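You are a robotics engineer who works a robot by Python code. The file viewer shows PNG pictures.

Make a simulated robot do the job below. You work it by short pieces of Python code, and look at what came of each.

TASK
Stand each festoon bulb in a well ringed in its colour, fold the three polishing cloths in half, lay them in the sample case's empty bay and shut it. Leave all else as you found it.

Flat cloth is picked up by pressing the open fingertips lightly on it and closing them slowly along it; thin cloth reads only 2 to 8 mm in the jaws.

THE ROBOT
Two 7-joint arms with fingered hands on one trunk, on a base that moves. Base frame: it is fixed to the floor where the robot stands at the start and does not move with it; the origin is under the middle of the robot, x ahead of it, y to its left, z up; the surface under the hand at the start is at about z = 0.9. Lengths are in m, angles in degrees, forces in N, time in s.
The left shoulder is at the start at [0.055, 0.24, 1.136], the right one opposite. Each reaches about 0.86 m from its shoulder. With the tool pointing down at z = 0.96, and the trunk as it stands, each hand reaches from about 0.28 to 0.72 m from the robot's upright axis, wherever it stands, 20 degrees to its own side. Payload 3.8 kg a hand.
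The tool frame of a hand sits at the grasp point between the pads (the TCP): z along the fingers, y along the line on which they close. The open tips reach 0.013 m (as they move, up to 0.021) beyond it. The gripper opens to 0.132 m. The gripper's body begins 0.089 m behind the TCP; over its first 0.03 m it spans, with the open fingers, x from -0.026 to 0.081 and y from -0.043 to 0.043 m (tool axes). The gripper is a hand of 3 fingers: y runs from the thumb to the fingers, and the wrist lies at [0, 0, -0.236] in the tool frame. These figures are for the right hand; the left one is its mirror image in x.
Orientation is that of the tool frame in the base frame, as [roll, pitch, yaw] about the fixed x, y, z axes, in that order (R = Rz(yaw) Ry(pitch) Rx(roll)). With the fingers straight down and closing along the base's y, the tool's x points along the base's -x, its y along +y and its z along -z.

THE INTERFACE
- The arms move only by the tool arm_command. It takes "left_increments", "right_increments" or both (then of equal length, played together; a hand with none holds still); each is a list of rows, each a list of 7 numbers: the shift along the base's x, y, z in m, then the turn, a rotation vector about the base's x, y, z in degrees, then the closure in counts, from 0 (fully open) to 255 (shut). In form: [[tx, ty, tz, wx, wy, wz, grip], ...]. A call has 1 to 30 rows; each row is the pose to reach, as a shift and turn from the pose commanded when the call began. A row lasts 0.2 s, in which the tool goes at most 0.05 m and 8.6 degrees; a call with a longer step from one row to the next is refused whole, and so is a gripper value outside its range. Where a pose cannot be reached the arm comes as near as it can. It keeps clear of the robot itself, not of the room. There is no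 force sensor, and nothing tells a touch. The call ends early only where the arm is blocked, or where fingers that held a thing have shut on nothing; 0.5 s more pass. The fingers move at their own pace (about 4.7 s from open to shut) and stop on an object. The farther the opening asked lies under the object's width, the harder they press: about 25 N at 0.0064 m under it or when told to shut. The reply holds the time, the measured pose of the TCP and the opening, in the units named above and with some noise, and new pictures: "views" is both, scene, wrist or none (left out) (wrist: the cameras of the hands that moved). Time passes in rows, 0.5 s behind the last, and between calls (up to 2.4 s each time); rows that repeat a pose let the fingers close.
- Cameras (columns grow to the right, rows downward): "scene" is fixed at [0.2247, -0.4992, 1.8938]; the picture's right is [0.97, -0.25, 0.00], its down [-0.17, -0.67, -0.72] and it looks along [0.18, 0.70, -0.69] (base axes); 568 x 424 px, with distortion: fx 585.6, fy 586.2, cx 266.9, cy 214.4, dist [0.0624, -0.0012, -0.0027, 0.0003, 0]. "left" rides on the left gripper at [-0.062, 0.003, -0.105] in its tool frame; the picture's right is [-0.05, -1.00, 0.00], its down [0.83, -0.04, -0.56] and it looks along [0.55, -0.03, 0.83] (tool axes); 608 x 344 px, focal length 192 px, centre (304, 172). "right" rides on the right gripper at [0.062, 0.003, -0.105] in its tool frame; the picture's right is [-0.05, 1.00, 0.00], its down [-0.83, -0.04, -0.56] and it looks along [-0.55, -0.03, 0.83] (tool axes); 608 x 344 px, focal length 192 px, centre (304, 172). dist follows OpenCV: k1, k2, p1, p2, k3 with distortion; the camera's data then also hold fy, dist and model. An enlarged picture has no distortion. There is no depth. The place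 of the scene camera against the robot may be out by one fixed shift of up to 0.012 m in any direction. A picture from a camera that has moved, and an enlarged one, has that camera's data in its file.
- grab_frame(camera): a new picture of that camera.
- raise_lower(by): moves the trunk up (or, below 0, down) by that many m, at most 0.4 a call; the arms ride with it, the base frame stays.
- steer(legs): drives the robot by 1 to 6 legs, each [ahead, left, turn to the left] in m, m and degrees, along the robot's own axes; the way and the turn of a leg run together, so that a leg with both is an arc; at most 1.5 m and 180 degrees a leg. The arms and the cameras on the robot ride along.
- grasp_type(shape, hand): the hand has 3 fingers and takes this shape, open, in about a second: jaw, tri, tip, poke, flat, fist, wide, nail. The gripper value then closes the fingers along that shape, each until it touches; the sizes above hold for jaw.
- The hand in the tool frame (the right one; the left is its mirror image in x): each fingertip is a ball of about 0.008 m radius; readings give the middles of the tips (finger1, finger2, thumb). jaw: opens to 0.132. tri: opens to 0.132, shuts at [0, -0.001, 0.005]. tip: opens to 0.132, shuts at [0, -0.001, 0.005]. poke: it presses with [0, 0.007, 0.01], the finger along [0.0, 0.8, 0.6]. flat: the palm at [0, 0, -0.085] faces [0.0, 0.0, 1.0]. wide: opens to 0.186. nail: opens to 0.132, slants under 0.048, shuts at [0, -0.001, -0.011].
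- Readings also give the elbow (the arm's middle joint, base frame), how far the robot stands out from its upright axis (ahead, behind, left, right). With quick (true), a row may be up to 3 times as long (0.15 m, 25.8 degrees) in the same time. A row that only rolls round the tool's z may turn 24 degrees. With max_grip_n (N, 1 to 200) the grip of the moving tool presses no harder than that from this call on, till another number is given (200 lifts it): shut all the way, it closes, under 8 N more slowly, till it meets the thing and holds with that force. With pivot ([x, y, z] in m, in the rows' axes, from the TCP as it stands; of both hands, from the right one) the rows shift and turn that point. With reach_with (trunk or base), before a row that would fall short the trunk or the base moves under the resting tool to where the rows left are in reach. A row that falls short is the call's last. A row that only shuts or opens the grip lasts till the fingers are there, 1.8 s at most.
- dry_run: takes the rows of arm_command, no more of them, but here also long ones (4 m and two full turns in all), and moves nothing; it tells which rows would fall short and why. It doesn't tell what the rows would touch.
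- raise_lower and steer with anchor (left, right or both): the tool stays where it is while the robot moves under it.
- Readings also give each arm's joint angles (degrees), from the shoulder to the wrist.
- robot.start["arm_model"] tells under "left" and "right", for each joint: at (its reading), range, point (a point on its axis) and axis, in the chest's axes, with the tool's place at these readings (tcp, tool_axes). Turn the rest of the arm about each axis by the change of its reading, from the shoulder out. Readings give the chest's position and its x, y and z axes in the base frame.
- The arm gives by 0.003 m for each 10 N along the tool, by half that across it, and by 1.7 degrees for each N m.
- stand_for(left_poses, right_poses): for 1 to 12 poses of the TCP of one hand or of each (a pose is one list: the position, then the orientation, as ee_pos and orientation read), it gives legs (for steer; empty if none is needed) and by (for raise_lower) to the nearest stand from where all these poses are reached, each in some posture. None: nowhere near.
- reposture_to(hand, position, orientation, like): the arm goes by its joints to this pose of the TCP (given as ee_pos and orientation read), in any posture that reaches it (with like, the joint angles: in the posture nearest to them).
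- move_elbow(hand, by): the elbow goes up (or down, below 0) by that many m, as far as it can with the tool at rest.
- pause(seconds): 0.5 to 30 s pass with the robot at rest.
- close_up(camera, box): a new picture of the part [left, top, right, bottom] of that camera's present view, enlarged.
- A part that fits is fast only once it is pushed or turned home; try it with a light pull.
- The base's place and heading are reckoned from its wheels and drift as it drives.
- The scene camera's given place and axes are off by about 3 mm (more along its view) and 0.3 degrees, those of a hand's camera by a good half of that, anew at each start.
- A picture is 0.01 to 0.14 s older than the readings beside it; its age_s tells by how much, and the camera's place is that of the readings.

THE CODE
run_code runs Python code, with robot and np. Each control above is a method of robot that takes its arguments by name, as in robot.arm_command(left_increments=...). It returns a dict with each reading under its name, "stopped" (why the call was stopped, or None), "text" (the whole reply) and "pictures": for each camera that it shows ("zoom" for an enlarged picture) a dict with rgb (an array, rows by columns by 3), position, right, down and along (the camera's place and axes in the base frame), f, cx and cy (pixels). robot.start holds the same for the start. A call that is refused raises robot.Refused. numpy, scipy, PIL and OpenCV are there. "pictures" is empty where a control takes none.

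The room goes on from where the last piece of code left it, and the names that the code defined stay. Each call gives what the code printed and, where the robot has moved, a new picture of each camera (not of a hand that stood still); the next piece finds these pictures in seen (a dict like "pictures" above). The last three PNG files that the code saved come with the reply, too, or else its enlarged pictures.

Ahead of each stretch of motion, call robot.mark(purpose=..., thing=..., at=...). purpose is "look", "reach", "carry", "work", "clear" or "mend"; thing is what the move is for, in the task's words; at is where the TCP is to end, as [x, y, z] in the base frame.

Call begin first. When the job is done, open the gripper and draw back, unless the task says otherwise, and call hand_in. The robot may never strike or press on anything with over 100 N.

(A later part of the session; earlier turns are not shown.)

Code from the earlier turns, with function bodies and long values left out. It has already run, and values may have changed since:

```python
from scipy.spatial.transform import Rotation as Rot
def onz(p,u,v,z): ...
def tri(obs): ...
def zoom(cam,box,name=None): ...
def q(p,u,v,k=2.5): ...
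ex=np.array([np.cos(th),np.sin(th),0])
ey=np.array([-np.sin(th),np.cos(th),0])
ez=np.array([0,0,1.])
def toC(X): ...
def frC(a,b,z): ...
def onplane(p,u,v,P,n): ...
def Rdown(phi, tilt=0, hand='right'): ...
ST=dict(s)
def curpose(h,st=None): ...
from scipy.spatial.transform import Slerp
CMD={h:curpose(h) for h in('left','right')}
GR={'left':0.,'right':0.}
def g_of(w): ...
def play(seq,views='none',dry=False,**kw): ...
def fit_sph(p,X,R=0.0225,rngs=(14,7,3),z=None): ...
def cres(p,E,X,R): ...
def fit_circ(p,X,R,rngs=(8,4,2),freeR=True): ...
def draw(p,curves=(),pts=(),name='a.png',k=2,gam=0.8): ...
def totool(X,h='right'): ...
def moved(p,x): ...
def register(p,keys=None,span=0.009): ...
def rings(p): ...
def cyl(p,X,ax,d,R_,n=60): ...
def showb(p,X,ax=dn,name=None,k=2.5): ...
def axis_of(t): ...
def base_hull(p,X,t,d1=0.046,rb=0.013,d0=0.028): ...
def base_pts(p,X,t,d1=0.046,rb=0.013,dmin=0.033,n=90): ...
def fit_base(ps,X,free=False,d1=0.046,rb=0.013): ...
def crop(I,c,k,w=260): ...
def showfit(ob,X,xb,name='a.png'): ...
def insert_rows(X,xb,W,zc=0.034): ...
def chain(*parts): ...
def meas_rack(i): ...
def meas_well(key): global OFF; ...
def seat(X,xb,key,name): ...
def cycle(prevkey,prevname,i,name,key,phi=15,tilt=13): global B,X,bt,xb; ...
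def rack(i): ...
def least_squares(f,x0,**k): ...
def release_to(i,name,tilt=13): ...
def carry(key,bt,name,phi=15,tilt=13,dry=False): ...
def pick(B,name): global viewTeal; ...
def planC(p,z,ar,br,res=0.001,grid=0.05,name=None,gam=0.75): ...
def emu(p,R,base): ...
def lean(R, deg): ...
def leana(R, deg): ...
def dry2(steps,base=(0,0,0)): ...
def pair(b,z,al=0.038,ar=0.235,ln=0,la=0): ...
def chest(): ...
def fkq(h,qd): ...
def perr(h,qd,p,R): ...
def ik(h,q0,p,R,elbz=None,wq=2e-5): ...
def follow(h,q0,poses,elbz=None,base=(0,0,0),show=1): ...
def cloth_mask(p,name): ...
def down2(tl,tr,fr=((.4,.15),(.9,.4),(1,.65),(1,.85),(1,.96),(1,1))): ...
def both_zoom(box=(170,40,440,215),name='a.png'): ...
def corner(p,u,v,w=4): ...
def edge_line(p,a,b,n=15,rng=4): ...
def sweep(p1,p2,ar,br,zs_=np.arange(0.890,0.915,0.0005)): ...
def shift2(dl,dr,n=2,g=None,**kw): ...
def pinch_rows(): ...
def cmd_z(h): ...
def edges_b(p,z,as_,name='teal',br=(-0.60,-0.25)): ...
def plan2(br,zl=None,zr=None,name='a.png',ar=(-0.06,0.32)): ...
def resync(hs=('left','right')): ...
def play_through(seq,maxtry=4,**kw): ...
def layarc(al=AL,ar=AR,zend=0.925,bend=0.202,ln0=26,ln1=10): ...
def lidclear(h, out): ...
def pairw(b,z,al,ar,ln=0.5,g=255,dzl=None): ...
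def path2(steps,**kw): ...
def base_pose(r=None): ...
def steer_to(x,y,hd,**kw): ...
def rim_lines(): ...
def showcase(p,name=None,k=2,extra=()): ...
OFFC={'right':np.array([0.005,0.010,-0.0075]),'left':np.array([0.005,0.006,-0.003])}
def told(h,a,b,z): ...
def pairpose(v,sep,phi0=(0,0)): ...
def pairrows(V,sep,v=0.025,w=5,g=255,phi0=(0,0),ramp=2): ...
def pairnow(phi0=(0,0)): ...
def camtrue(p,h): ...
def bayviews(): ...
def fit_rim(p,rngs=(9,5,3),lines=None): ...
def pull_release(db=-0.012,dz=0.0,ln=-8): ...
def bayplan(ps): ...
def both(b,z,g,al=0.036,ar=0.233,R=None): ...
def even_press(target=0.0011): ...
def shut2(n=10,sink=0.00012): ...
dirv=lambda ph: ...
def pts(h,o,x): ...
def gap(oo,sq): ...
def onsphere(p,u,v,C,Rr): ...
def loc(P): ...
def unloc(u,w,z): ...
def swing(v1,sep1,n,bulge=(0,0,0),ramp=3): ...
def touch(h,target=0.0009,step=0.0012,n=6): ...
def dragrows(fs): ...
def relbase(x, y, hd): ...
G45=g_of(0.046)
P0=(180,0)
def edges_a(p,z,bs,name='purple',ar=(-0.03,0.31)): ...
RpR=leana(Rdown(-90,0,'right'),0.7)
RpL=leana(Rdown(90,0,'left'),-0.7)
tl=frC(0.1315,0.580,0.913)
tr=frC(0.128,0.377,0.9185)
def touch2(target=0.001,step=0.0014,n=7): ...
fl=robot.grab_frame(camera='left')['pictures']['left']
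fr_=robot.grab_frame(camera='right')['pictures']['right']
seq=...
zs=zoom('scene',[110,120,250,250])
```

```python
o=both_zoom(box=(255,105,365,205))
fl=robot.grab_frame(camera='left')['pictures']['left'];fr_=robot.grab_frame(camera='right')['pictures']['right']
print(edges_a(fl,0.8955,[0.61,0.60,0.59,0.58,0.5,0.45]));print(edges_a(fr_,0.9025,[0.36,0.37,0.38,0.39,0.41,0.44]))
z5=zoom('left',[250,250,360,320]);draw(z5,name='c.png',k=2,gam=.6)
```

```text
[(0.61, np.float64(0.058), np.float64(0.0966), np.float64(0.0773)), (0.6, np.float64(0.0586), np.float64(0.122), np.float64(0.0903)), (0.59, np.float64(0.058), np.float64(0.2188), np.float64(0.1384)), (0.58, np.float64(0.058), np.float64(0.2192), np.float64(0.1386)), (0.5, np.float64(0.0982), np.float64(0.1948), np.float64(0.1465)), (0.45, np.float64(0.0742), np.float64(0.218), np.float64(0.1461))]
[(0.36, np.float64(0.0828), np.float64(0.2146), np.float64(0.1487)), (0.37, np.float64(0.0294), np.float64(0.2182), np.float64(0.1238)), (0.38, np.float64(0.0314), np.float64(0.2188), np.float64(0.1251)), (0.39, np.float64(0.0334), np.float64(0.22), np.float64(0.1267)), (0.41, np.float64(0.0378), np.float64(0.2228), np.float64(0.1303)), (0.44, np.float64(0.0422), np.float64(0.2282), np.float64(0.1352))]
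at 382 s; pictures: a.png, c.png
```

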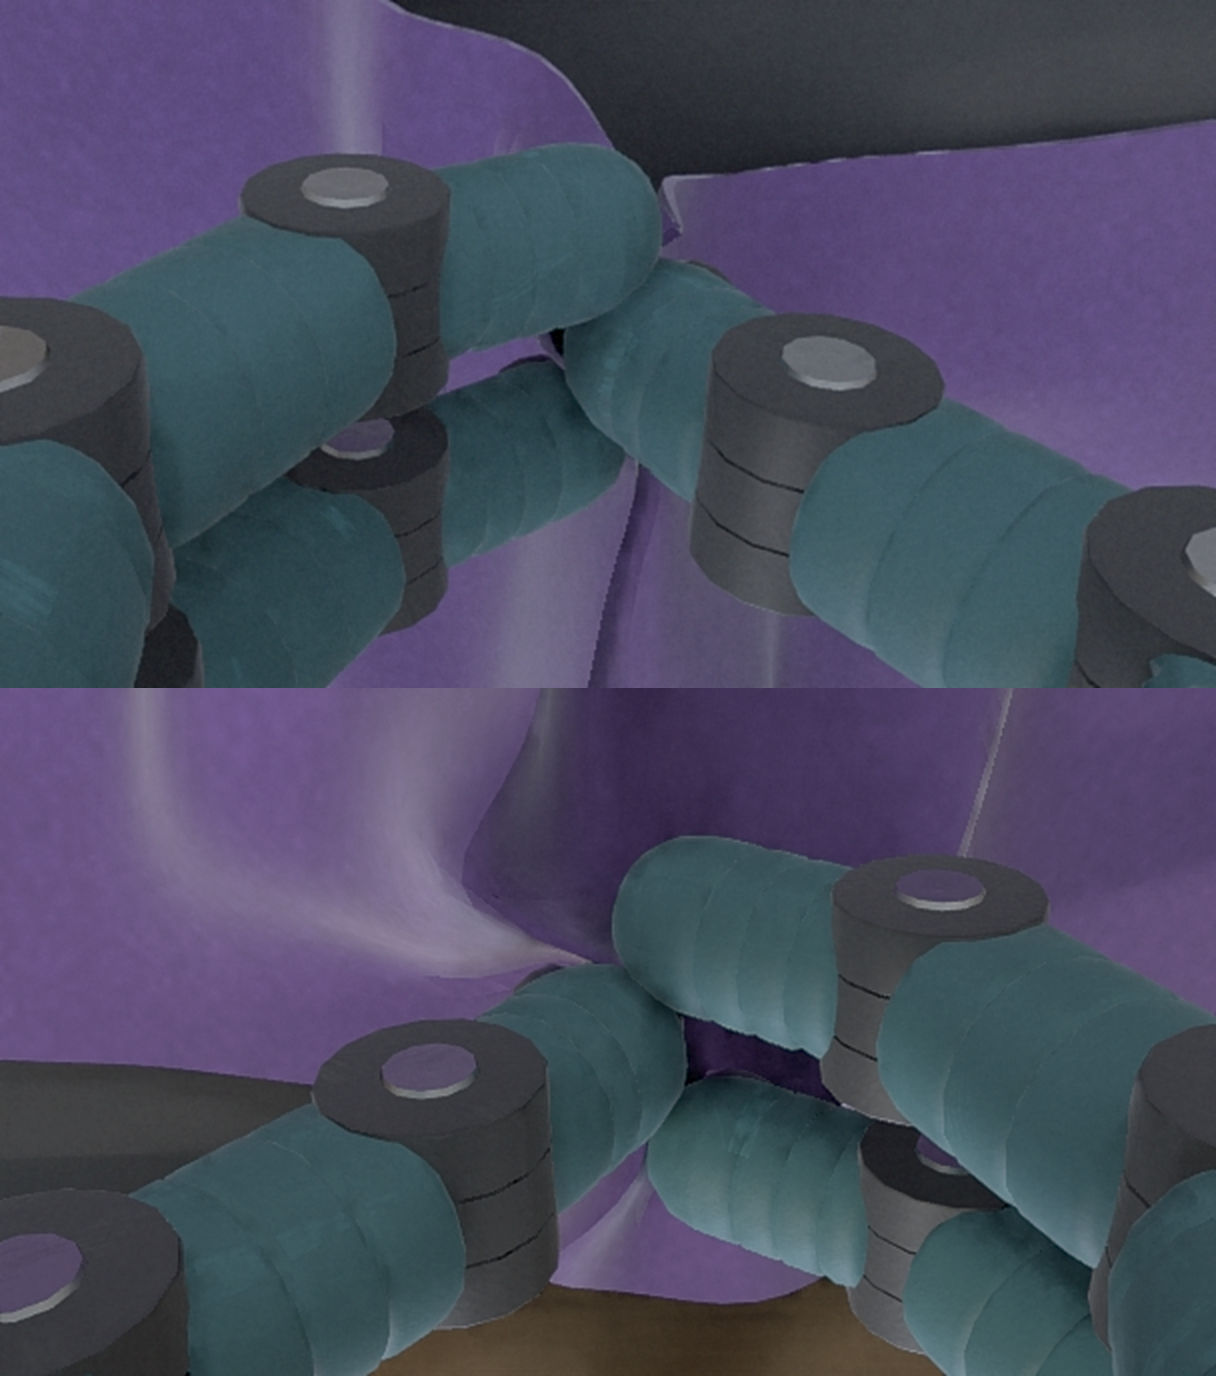

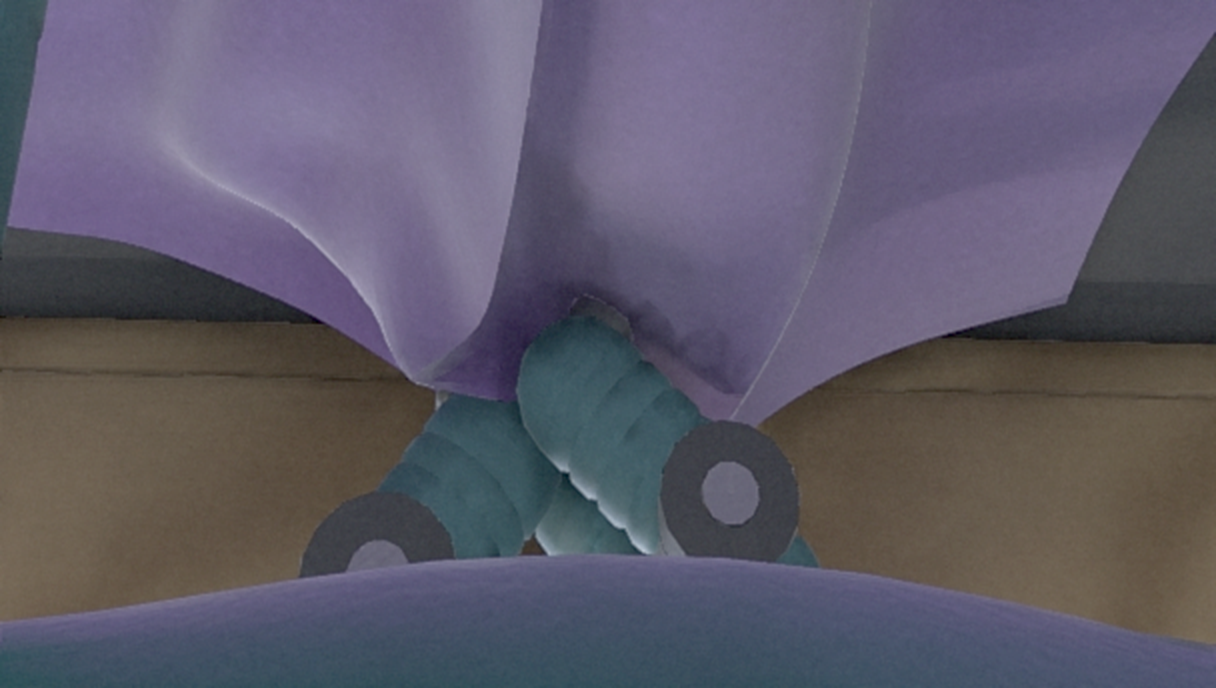

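```python
seq={h:[(CMD[h][0]+[0,0,dz],CMD[h][1],255) for dz in(.004,.012,.021,.028,.031)] for h in('left','right')}
r=play_through(seq,maxtry=2)
o=both_zoom(box=(170,30,440,290))
fl=robot.grab_frame(camera='left')['pictures']['left'];fr_=robot.grab_frame(camera='right')['pictures']['right']
print(edges_a(fl,0.8955,[0.61,0.60,0.59,0.58]));print(edges_a(fr_,0.9025,[0.37,0.38,0.39,0.41,0.44]))
zs=zoom('scene',[110,120,250,250]);draw(zs,name='c.png',k=2,gam=.6)
```

```text
left t 383.8 [0.2798 0.7202 0.9685] err mm [0.3 0.9 0.3] deg 0.3 w 0.0 q [118.2, 55.1, -109.2, 52.7, -60.1, 81.1, -17.7] elb [0.015, 0.589, 1.2381]
right t 383.8 [0.2881 0.5223 0.9738] err mm [0.1 0.8 0.2] deg 0.2 w 0.002 q [127.7, 6.4, -96.3, 42.4, 118.8, -83.9, 92.9] elb [0.292, 0.223, 1.227]
[(0.61, np.float64(0.075), np.float64(0.1026), np.float64(0.0888)), (0.6, np.float64(0.0746), np.float64(0.1228), np.float64(0.0987)), (0.59, np.float64(0.075), np.float64(0.2016), np.float64(0.1383)), (0.58, np.float64(0.0746), np.float64(0.2024), np.float64(0.1385))]
[(0.37, np.float64(0.0456), np.float64(0.191), np.float64(0.1183)), (0.38, np.float64(0.0468), np.float64(0.1952), np.float64(0.121)), (0.39, np.float64(0.0488), np.float64(0.1976), np.float64(0.1232)), (0.41, np.float64(0.0526), np.float64(0.201), np.float64(0.1268)), (0.44, np.float64(0.0566), np.float64(0.207), np.float64(0.1318))]
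at 384 s; pictures: scene, right, left, a.png, c.png
```

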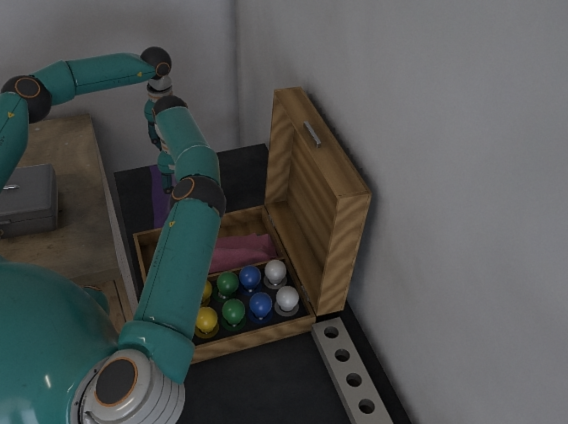

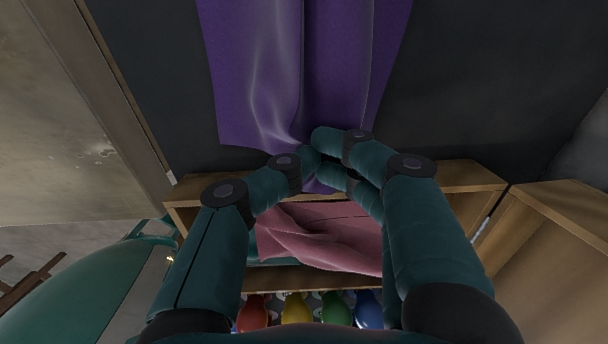

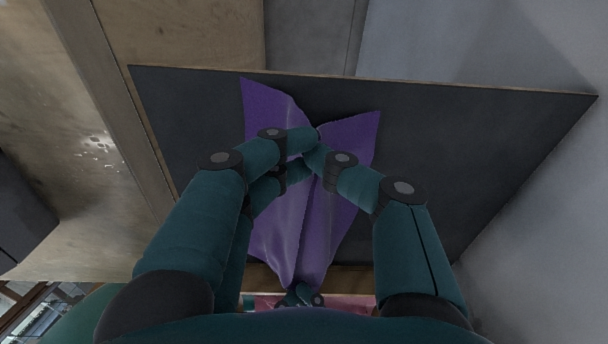

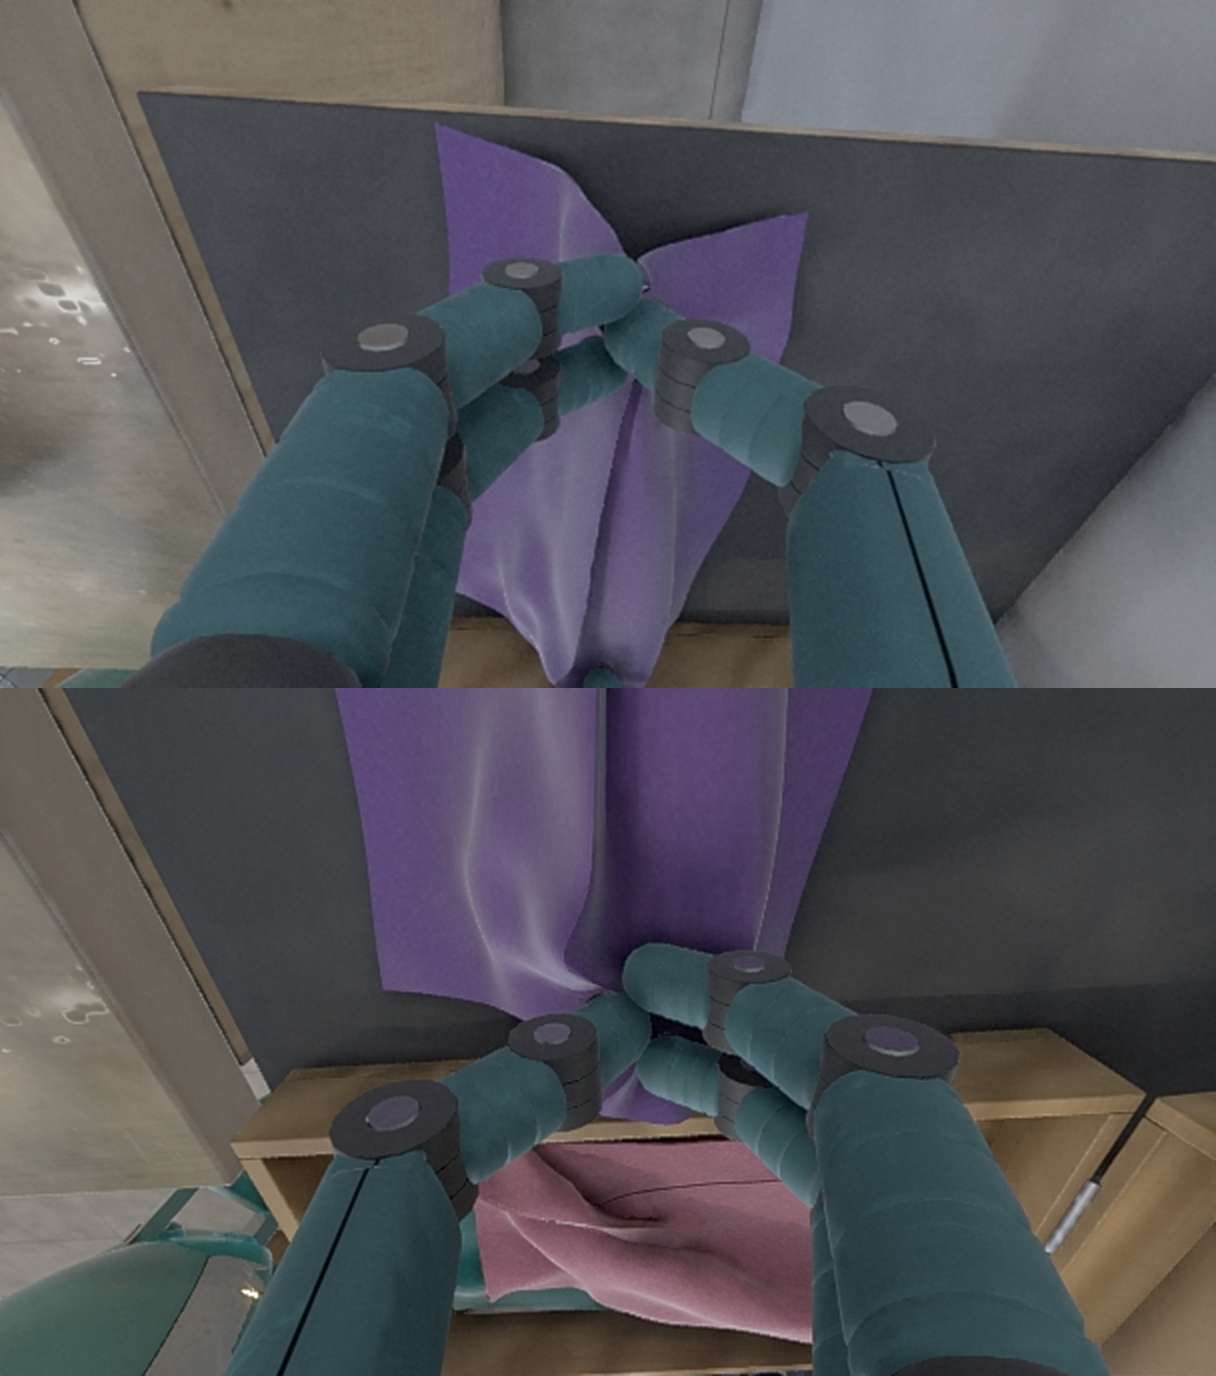

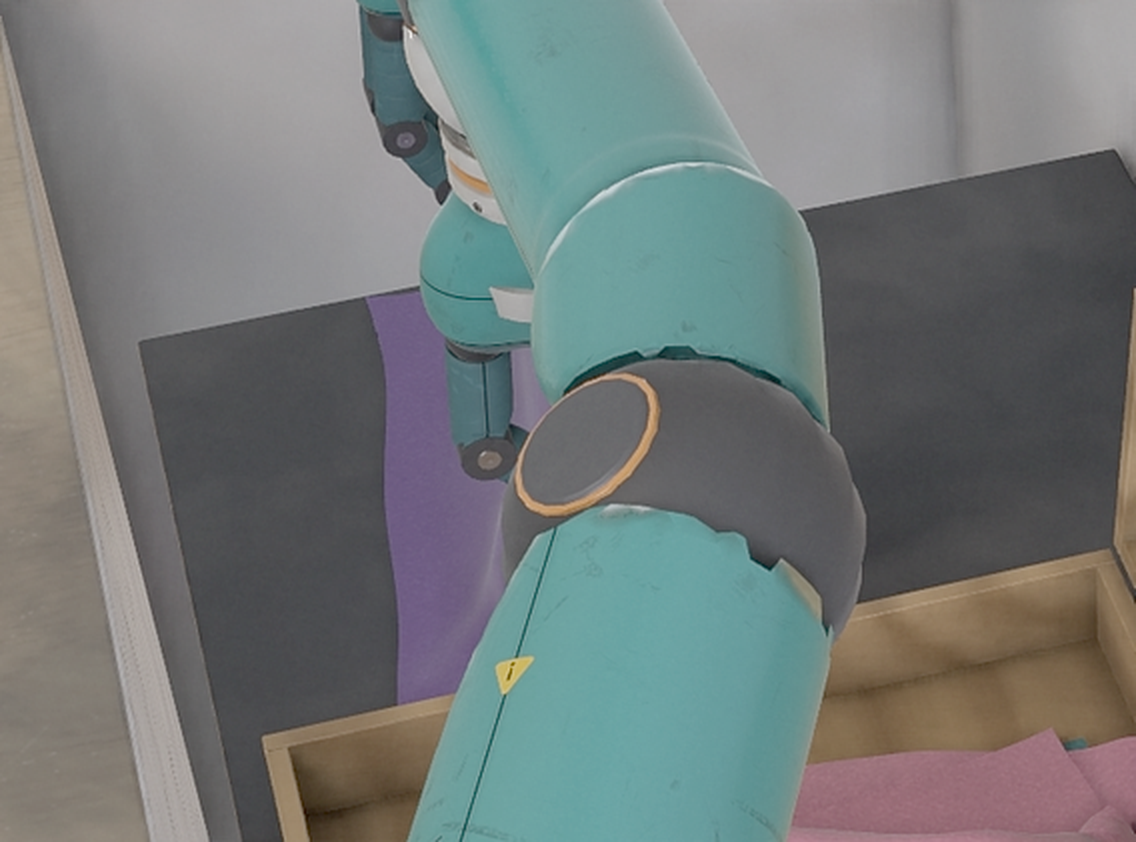

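```python
v0,sep0=pairnow(P0);print(np.round(v0,4),sep0)
VP=[v0,[v0[0],v0[1],1.02,-90,1],[0.136,0.472,1.075,-84,8],[0.145,0.435,1.10,-50,19],[0.153,0.405,1.105,-15,25],[0.155,0.392,1.10,0,27]]
sp=pairrows(VP,sep=0.189,v=0.018,w=4.5,phi0=P0,ramp=3);print(len(sp['left']))
op={h:follow(h,ST[h+'_joint angles'],sp[h],show=7) for h in sp};print(lidclear('right',op['right']),min(gap(op,sp)))
d=play(sp,dry=True)
if 'every row is in reach' in d['text']:
    robot.mark(purpose='carry',thing='purple polishing cloth',at=told('right',0.25,0.208,0.94).tolist())
    r=play_through(sp,maxtry=1)
    zs=zoom('scene',[110,110,300,290]);draw(zs,name='c.png',k=2.5,gam=.6)
    o=both_zoom(box=(120,20,490,260))
```

```text
[  0.1332   0.485    0.9674 -90.7345  -0.    ] 0.19501602498256365
29
l 0 [0.28 0.72 0.97] [ 119.   55. -109.   52.  -60.   82.  -18.] elb [0.02 0.59 1.24] err 0.0
l 7 [0.27 0.7  1.08] [ 132.   58. -112.   61.  -64.   87.   -4.] elb [-0.01  0.57  1.3 ] err 0.0
l 14 [0.24 0.65 1.1 ] [ 144.   64. -118.   87.  -71.   85.   43.] elb [-0.05  0.56  1.35] err 0.0
l 21 [0.22 0.58 1.11] [ 153.   64. -121.  103.  -72.   84.   88.] elb [-0.06  0.54  1.38] err 0.0
l 28 [0.22 0.52 1.1 ] [ 158.   57. -121.  111.  -70.   82.  123.] elb [-0.05  0.51  1.4 ] err 0.0
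r 0 [0.29 0.52 0.98] [128.   7. -96.  43. 119. -84.  93.] elb [0.29 0.22 1.23] err 0.0
r 7 [0.3  0.51 1.08] [135.  19. -91.  54. 120. -84.  89.] elb [0.32 0.18 1.29] err 0.0
r 14 [0.36 0.5  1.1 ] [132.  31. -86.  65. 115. -76.  59.] elb [0.38 0.13 1.29] err 0.0
r 21 [0.39 0.51 1.11] [128.  33. -82.  61. 111. -74.  24.] elb [0.39 0.12 1.28] err 0.0
r 28 [0.41 0.53 1.11] [125.  31. -80.  57. 109. -72.  -2.] elb [0.39 0.13 1.26] err 0.0
0.107 0.122
29 rows: every row is in reach
left fingertips at the last pose, as now bent (base frame): [[0.205, 0.526, 1.098], [0.229, 0.527, 1.096], [0.217, 0.534, 1.103]]
right fingertips at the last pose, as now bent (base frame): [[0.392, 0.546, 1.107], [0.416, 0.549, 1.111], [0.405, 0.536, 1.104]]
left t 390.3 [0.2169 0.5257 1.1003] err mm [-0.3  1.  -0.7] deg 0.1 w 0.0 q [150.8, 60.3, -111.9, 110.7, -73.9, 88.7, 125.1] elb [-0.0441, 0.5351, 1.3772]
right t 390.3 [0.4054 0.5339 1.1059] err mm [ 0.4  0.8 -0.1] deg 0.1 w 0.0013 q [125.8, 30.9, -80.9, 56.4, 109.9, -71.0, -3.0] elb [0.388, 0.1331, 1.2657]
at 391 s; pictures: scene, right, left, c.png, a.png
```

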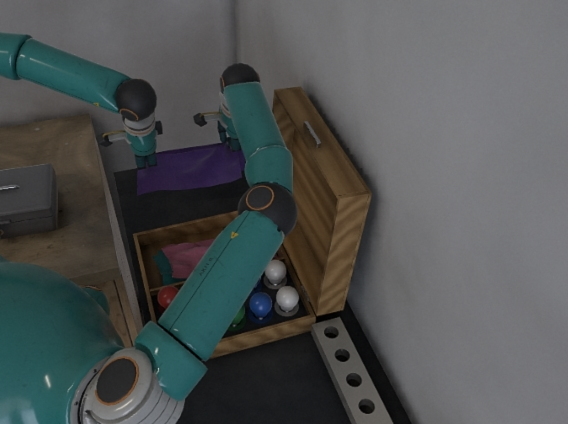

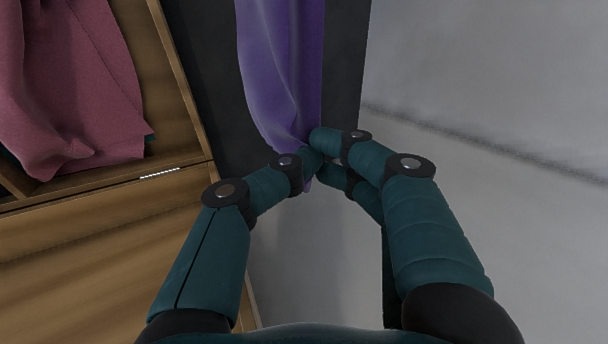

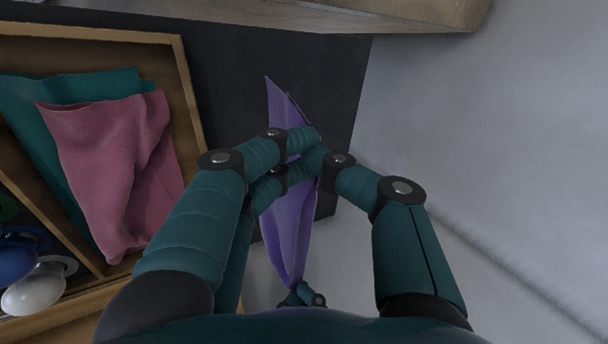

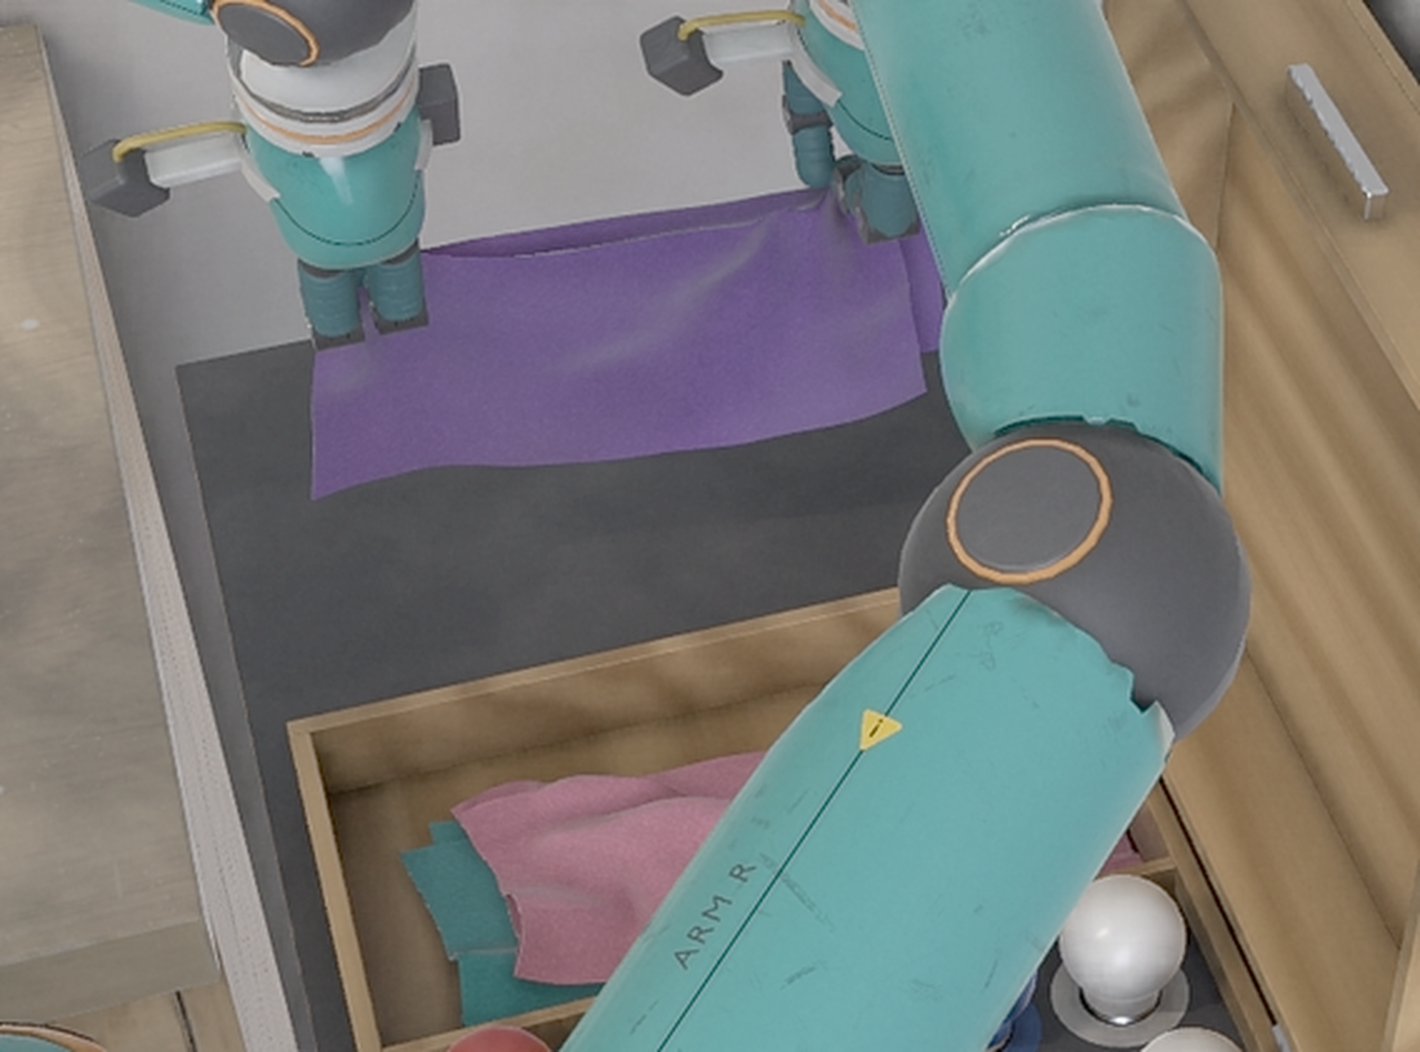

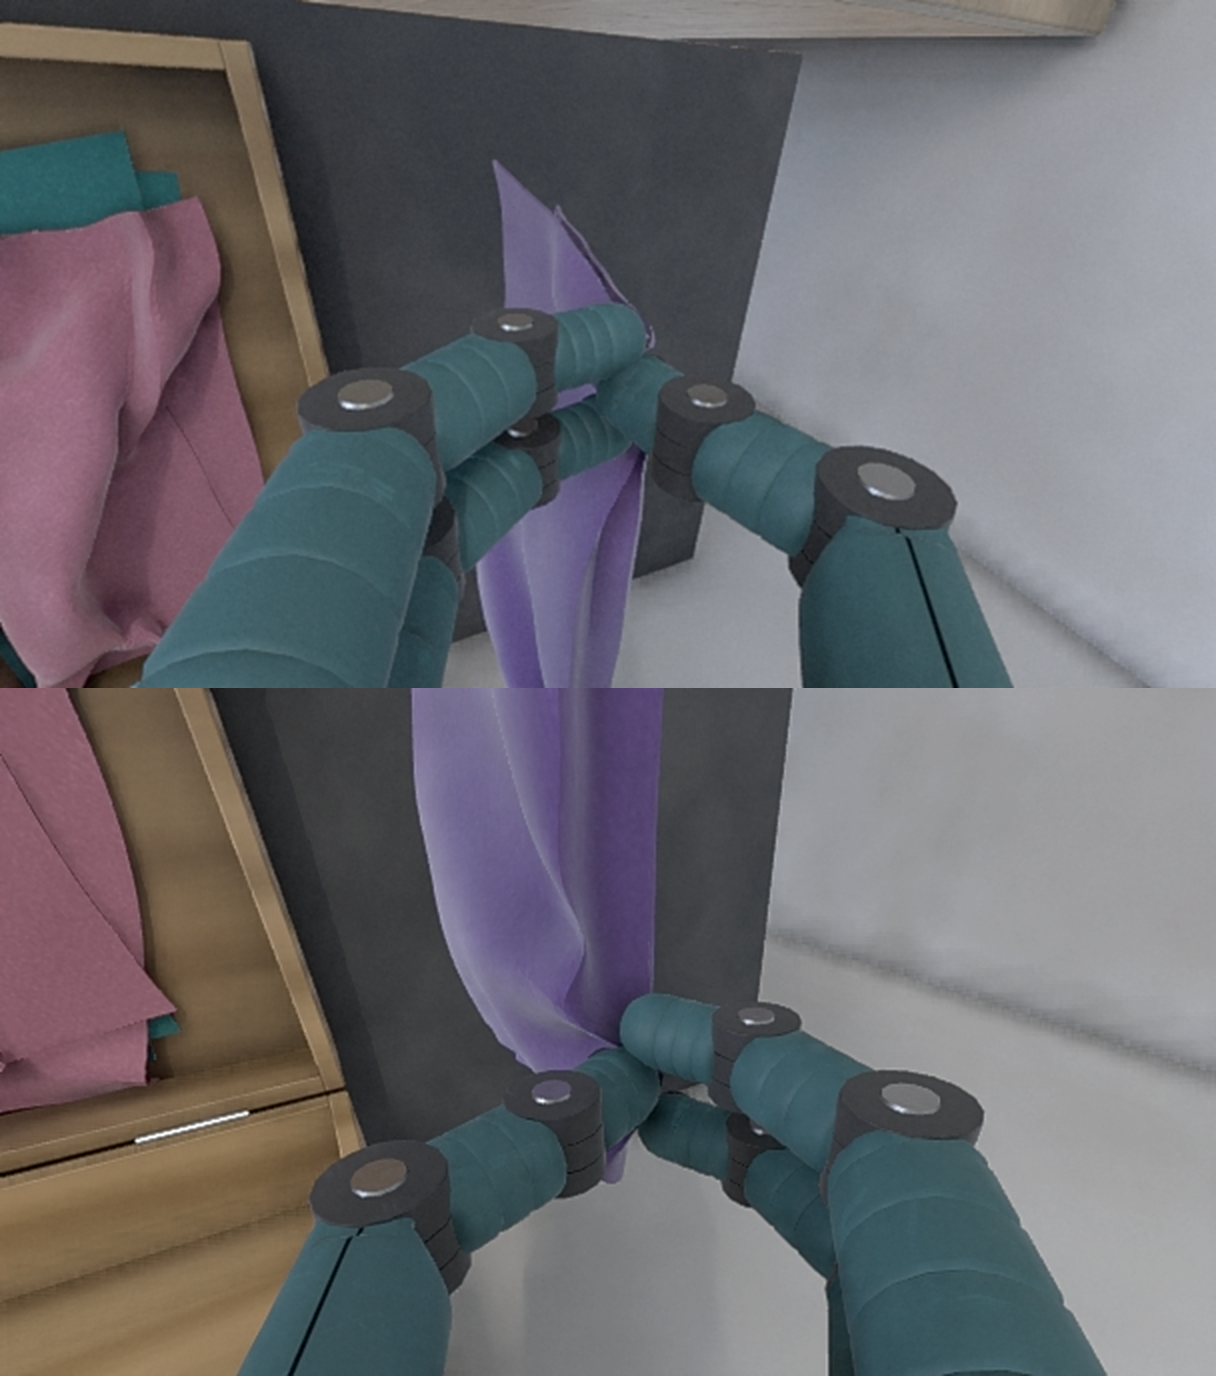

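```python
for h in('left','right'):
    p_=o[h];uv={'left':(249,41),'right':(343,1091-688)}[h]
    print(h,'case corner told',[toC(onz(*q(p_,*uv,k=2),z)).round(4) for z in(0.9385,0.942,0.9445)])
oL=ex*OFFC['left'][0]+ey*OFFC['left'][1]+ez*OFFC['left'][2];oR=ex*OFFC['right'][0]+ey*OFFC['right'][1]+ez*OFFC['right'][2]
zlT=dict(o['left']);zlT['position']=np.array(o['left']['position'])+oL
zrT=dict(o['right']);zrT['position']=np.array(o['right']['position'])+oR
t=tri([q(zs,312,499),q(zlT,494,160,k=2)]);print('front near',toC(t[0]).round(3),t[1])
PLt=curpose('left')[0]+oL;PRt=curpose('right')[0]+oR;print(toC(PLt),toC(PRt))
for b in(0.385,0.395,0.405):print(b,[toC(onplane(*q(zs,*uv),frC(0,b,0),ey)).round(3) for uv in[(926,392),(620,458),(940,350),(620,220)]])
print([toC(onsphere(*q(zlT,558,207,k=2),PLt,L)).round(3) for L in(0.09,0.1,0.11,0.12)])
```

```text
left case corner told [array([-0.0063,  0.3343,  0.9385]), array([-0.0062,  0.3344,  0.942 ]), array([-0.0062,  0.3344,  0.9445])]
right case corner told [array([0.3102, 0.3261, 0.9385]), array([0.3085, 0.3263, 0.942 ]), array([0.3074, 0.3264, 0.9445])]
front near [0.027 0.405 0.99 ] [0.0006, 0.0006]
[0.06024907 0.39304142 1.0993    ] [0.24989932 0.39278947 1.0999    ]
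0.385 [array([0.272, 0.385, 0.997]), array([0.146, 0.385, 0.996]), array([0.278, 0.385, 1.018]), array([0.157, 0.385, 1.111])]
0.395 [array([0.274, 0.395, 0.989]), array([0.148, 0.395, 0.987]), array([0.281, 0.395, 1.009]), array([0.158, 0.395, 1.103])]
0.405 [array([0.277, 0.405, 0.98 ]), array([0.149, 0.405, 0.979]), array([0.283, 0.405, 1.   ]), array([0.16 , 0.405, 1.096])]
[array([0.036, 0.417, 1.016]), array([0.039, 0.422, 1.006]), array([0.041, 0.426, 0.996]), array([0.043, 0.43 , 0.986])]
at 391 s; pictures: none, as the robot has not moved
```

```python
OFFC['right']=(0.003,0.011,-0.006);OFFC['left']=(0.006,0.005,-0.001)
oL=ex*OFFC['left'][0]+ey*OFFC['left'][1]+ez*OFFC['left'][2];oR=ex*OFFC['right'][0]+ey*OFFC['right'][1]+ez*OFFC['right'][2]
v0,sep0=pairnow(P0);print(np.round(v0,4),sep0);AM_=0.156
V=[v0,[AM_,0.382,1.05,0,27],[AM_,0.35,1.02,0,24],[AM_,0.302,1.012,0,20],[AM_,0.262,0.994,0,15],[AM_,0.230,0.970,0,9],[AM_,0.210,0.948,0,3],[AM_,0.206,0.941,0,1]]
sq=pairrows(V,sep=sep0,v=0.016,w=4,phi0=P0);print(len(sq['left']))
oo={h:follow(h,ST[h+'_joint angles'],sq[h],show=6) for h in sq};print(lidclear('right',oo['right']),min(gap(oo,sq)))
d=play(sq,dry=True)
if 'every row is in reach' in d['text'] and lidclear('right',oo['right'])>0.068:
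    robot.mark(purpose='carry',thing='purple polishing cloth',at=sq['right'][-1][0].tolist())
    r=play_through(sq,maxtry=1)
    zs,fl,fr_=bayviews()
```

```text
[ 0.156   0.3935  1.1     0.929  27.    ] 0.185024322725419
19
l 0 [0.22 0.52 1.1 ] [ 151.   60. -112.  111.  -74.   88.  126.] elb [-0.04  0.54  1.38] err 0.0
l 6 [0.22 0.48 1.02] [ 145.   55. -112.  117.  -77.   80.  136.] elb [-0.01  0.54  1.36] err 0.0
l 12 [0.23 0.4  1.  ] [ 142.   48. -107.  119.  -71.   74.  145.] elb [0.03 0.52 1.35] err 0.0
l 18 [0.23 0.34 0.94] [ 134.   46. -105.  120.  -71.   62.  147.] elb [0.05 0.53 1.31] err 0.0
r 0 [0.41 0.53 1.1 ] [126.  31. -81.  58. 110. -70.  -2.] elb [0.39 0.13 1.26] err 0.0
r 6 [0.41 0.49 1.03] [120.  39. -85.  74. 106. -64.   5.] elb [0.42 0.09 1.24] err 0.0
r 12 [0.41 0.4  1.  ] [120.  49. -88.  89. 106. -69.   8.] elb [0.44 0.04 1.25] err 0.0
r 18 [0.42 0.34 0.95] [118.  48. -93.  90. 106. -77.   8.] elb [0.45 0.05 1.24] err 0.0
0.074 0.126
19 rows: every row is in reach
left fingertips at the last pose, as now bent (base frame): [[0.217, 0.339, 0.939], [0.241, 0.34, 0.938], [0.228, 0.347, 0.94]]
right fingertips at the last pose, as now bent (base frame): [[0.404, 0.355, 0.942], [0.428, 0.36, 0.945], [0.416, 0.347, 0.945]]
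left t 395.3 [0.2285 0.3394 0.9421] err mm [0.  0.4 0.1] deg 0.2 w 0.0 q [133.4, 46.8, -104.2, 120.1, -71.3, 62.8, 147.3] elb [0.0481, 0.5351, 1.309]
right t 395.3 [0.4164 0.3449 0.9468] err mm [-0.1  0.5 -0.2] deg 0.2 w 0.0013 q [117.6, 47.6, -92.2, 89.9, 105.8, -77.3, 8.2] elb [0.4469, 0.0481, 1.2361]
at 395 s; pictures: scene, right, left, c.png, b.png
```

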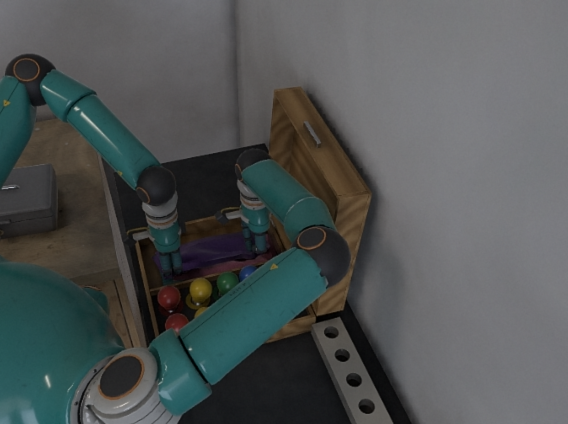

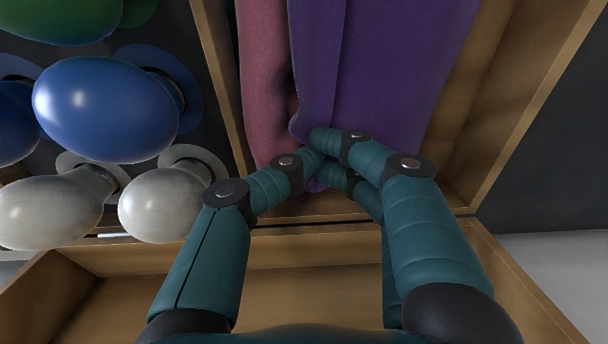

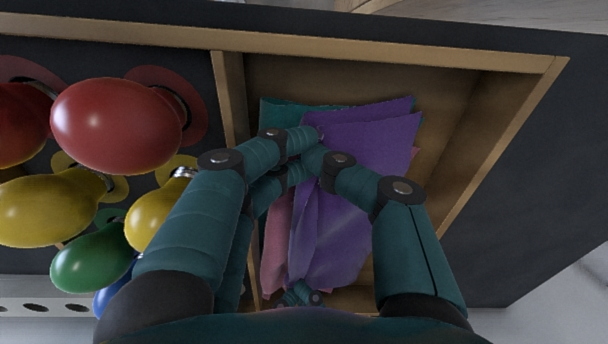

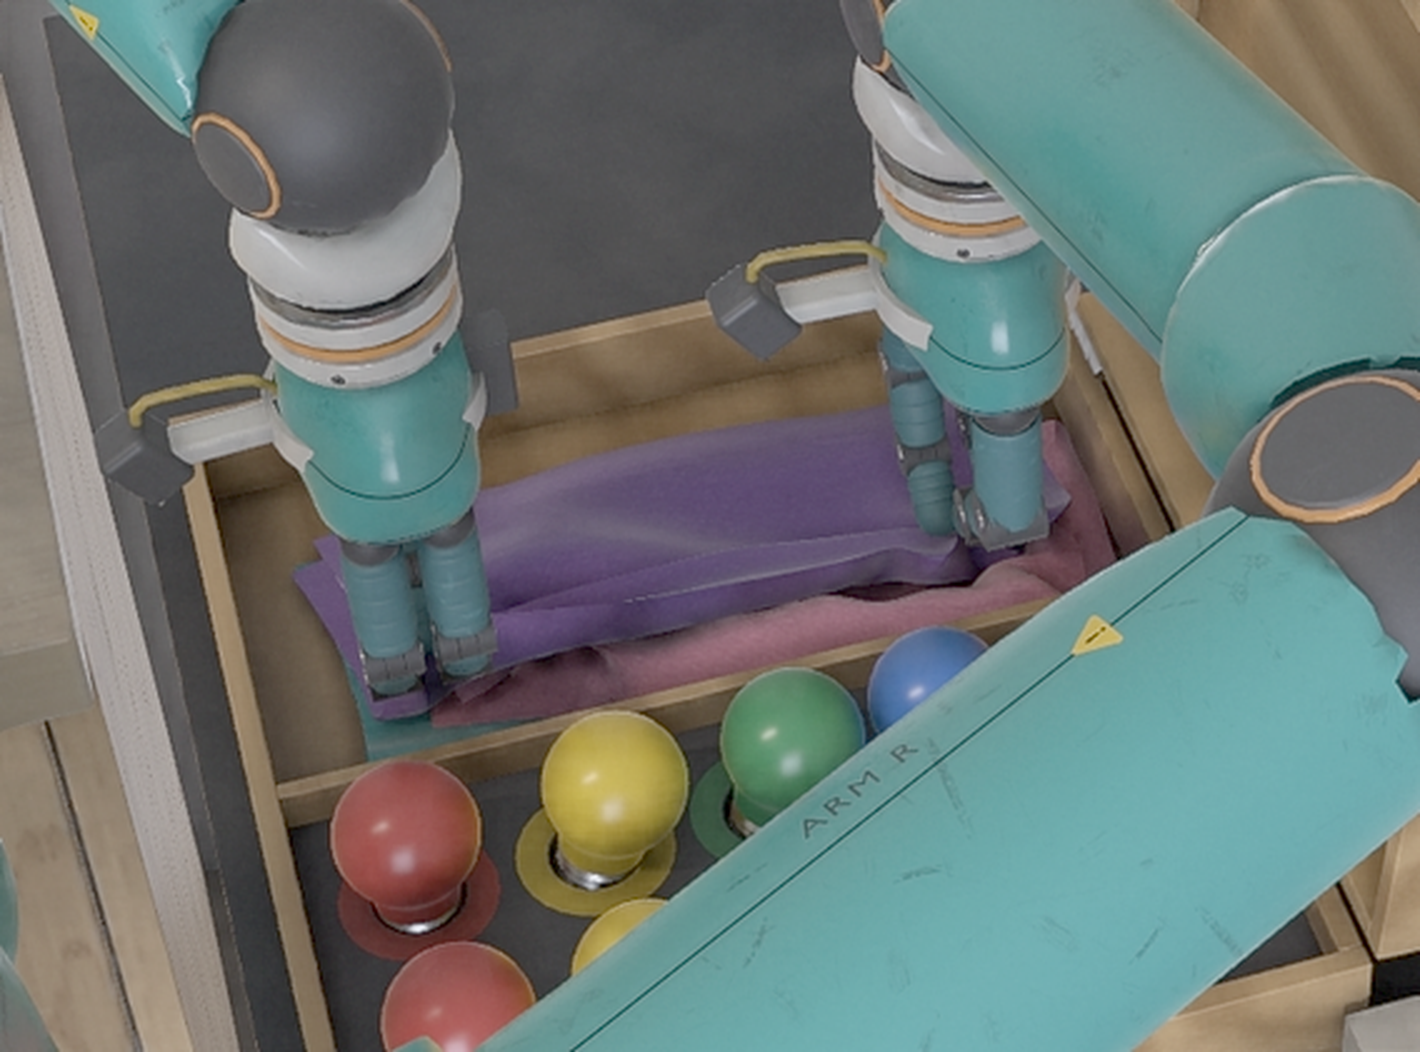

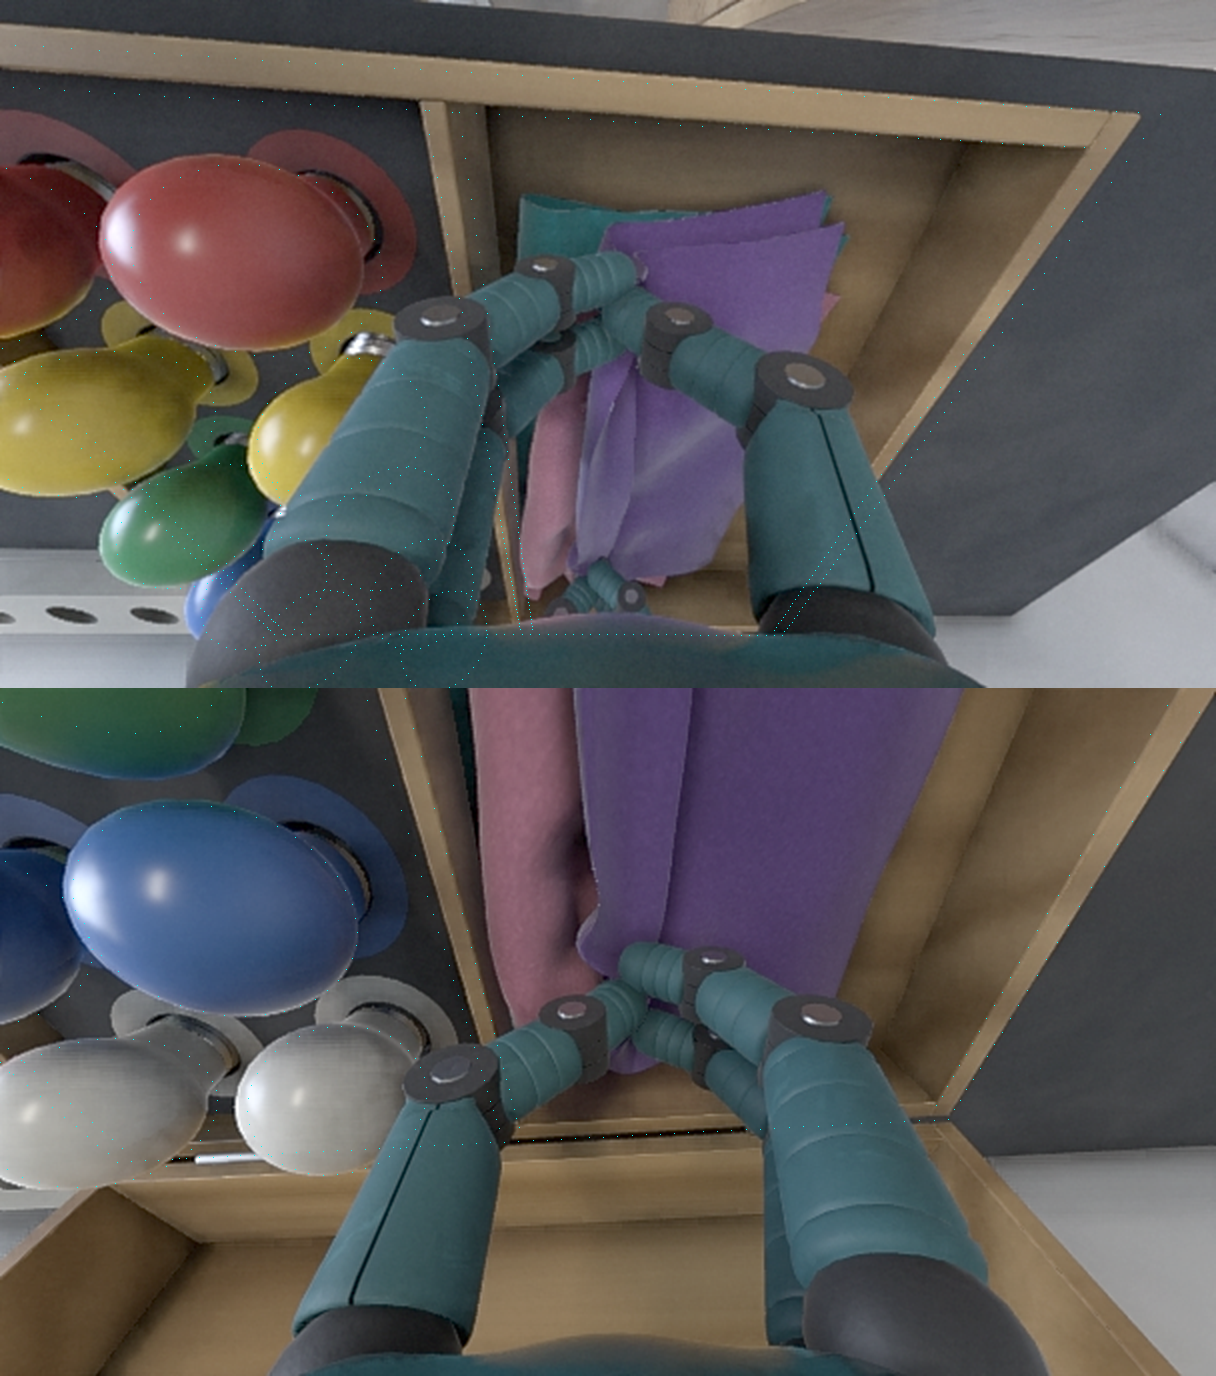

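```python
g=g_of(0.022);s1={};s2={}
for h,ph in(('left',180),('right',0)):
    p0,Rs=CMD[h];Rb_=Rdown(ph,0);R1=lean(Rb_,-8);sl=Slerp([0,1],Rot.from_matrix([Rs,R1]))
    s1[h]=[(p0+(ey*-0.014+ez*-0.001)*f,sl(f).as_matrix(),255) for f in(.2,.5,.8,1)];p1=s1[h][-1][0]
    sl=Slerp([0,1],Rot.from_matrix([R1,lean(Rb_,0.5)]))
    s2[h]=[(p1+ey*a+ez*b,sl(f).as_matrix(),g) for a,b,f in((.002,0,0),(.005,.001,0),(.008,.003,0),(.009,.008,0),(.011,.02,.2),(.016,.04,.5),(.026,.06,.85),(.034,.07,1))]
oo={h:follow(h,ST[h+'_joint angles'],s1[h]+s2[h],show=0) for h in s1};lc=lidclear('right',oo['right']);print(lc)
if lc>0.066:
    r=play_through(s1,maxtry=1)
    robot.mark(purpose='clear',thing='purple polishing cloth',at=s2['right'][-1][0].tolist())
    r=play_through(s2,maxtry=3)
    zs,fl,fr_=bayviews()
```

```text
0.074
left t 396.6 [0.2294 0.326  0.9409] err mm [ 0.1  1.  -0.1] deg 0.2 w 0.0 q [129.1, 50.6, -101.7, 120.1, -68.3, 58.7, 142.4] elb [0.0341, 0.556, 1.2921]
right t 396.6 [0.4175 0.3316 0.9456] err mm [ 0.1  1.1 -0.4] deg 0.2 w 0.0011 q [118.6, 43.3, -93.8, 84.4, 108.1, -85.5, 6.3] elb [0.437, 0.0711, 1.2352]
left t 398.6 [0.2273 0.3602 1.0109] err mm [ 0.   1.2 -0.1] deg 0.1 w 0.0209 q [138.7, 53.7, -100.5, 117.7, -62.4, 70.5, 139.4] elb [0.0103, 0.543, 1.336]
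right t 398.6 [0.4148 0.3645 1.0153] err mm [-0.5  0.1 -0.7] deg 0.3 w 0.0222 q [123.5, 45.2, -89.2, 82.3, 111.0, -85.0, 4.9] elb [0.4321, 0.063, 1.264]
at 399 s; pictures: scene, right, left, c.png, b.png
```

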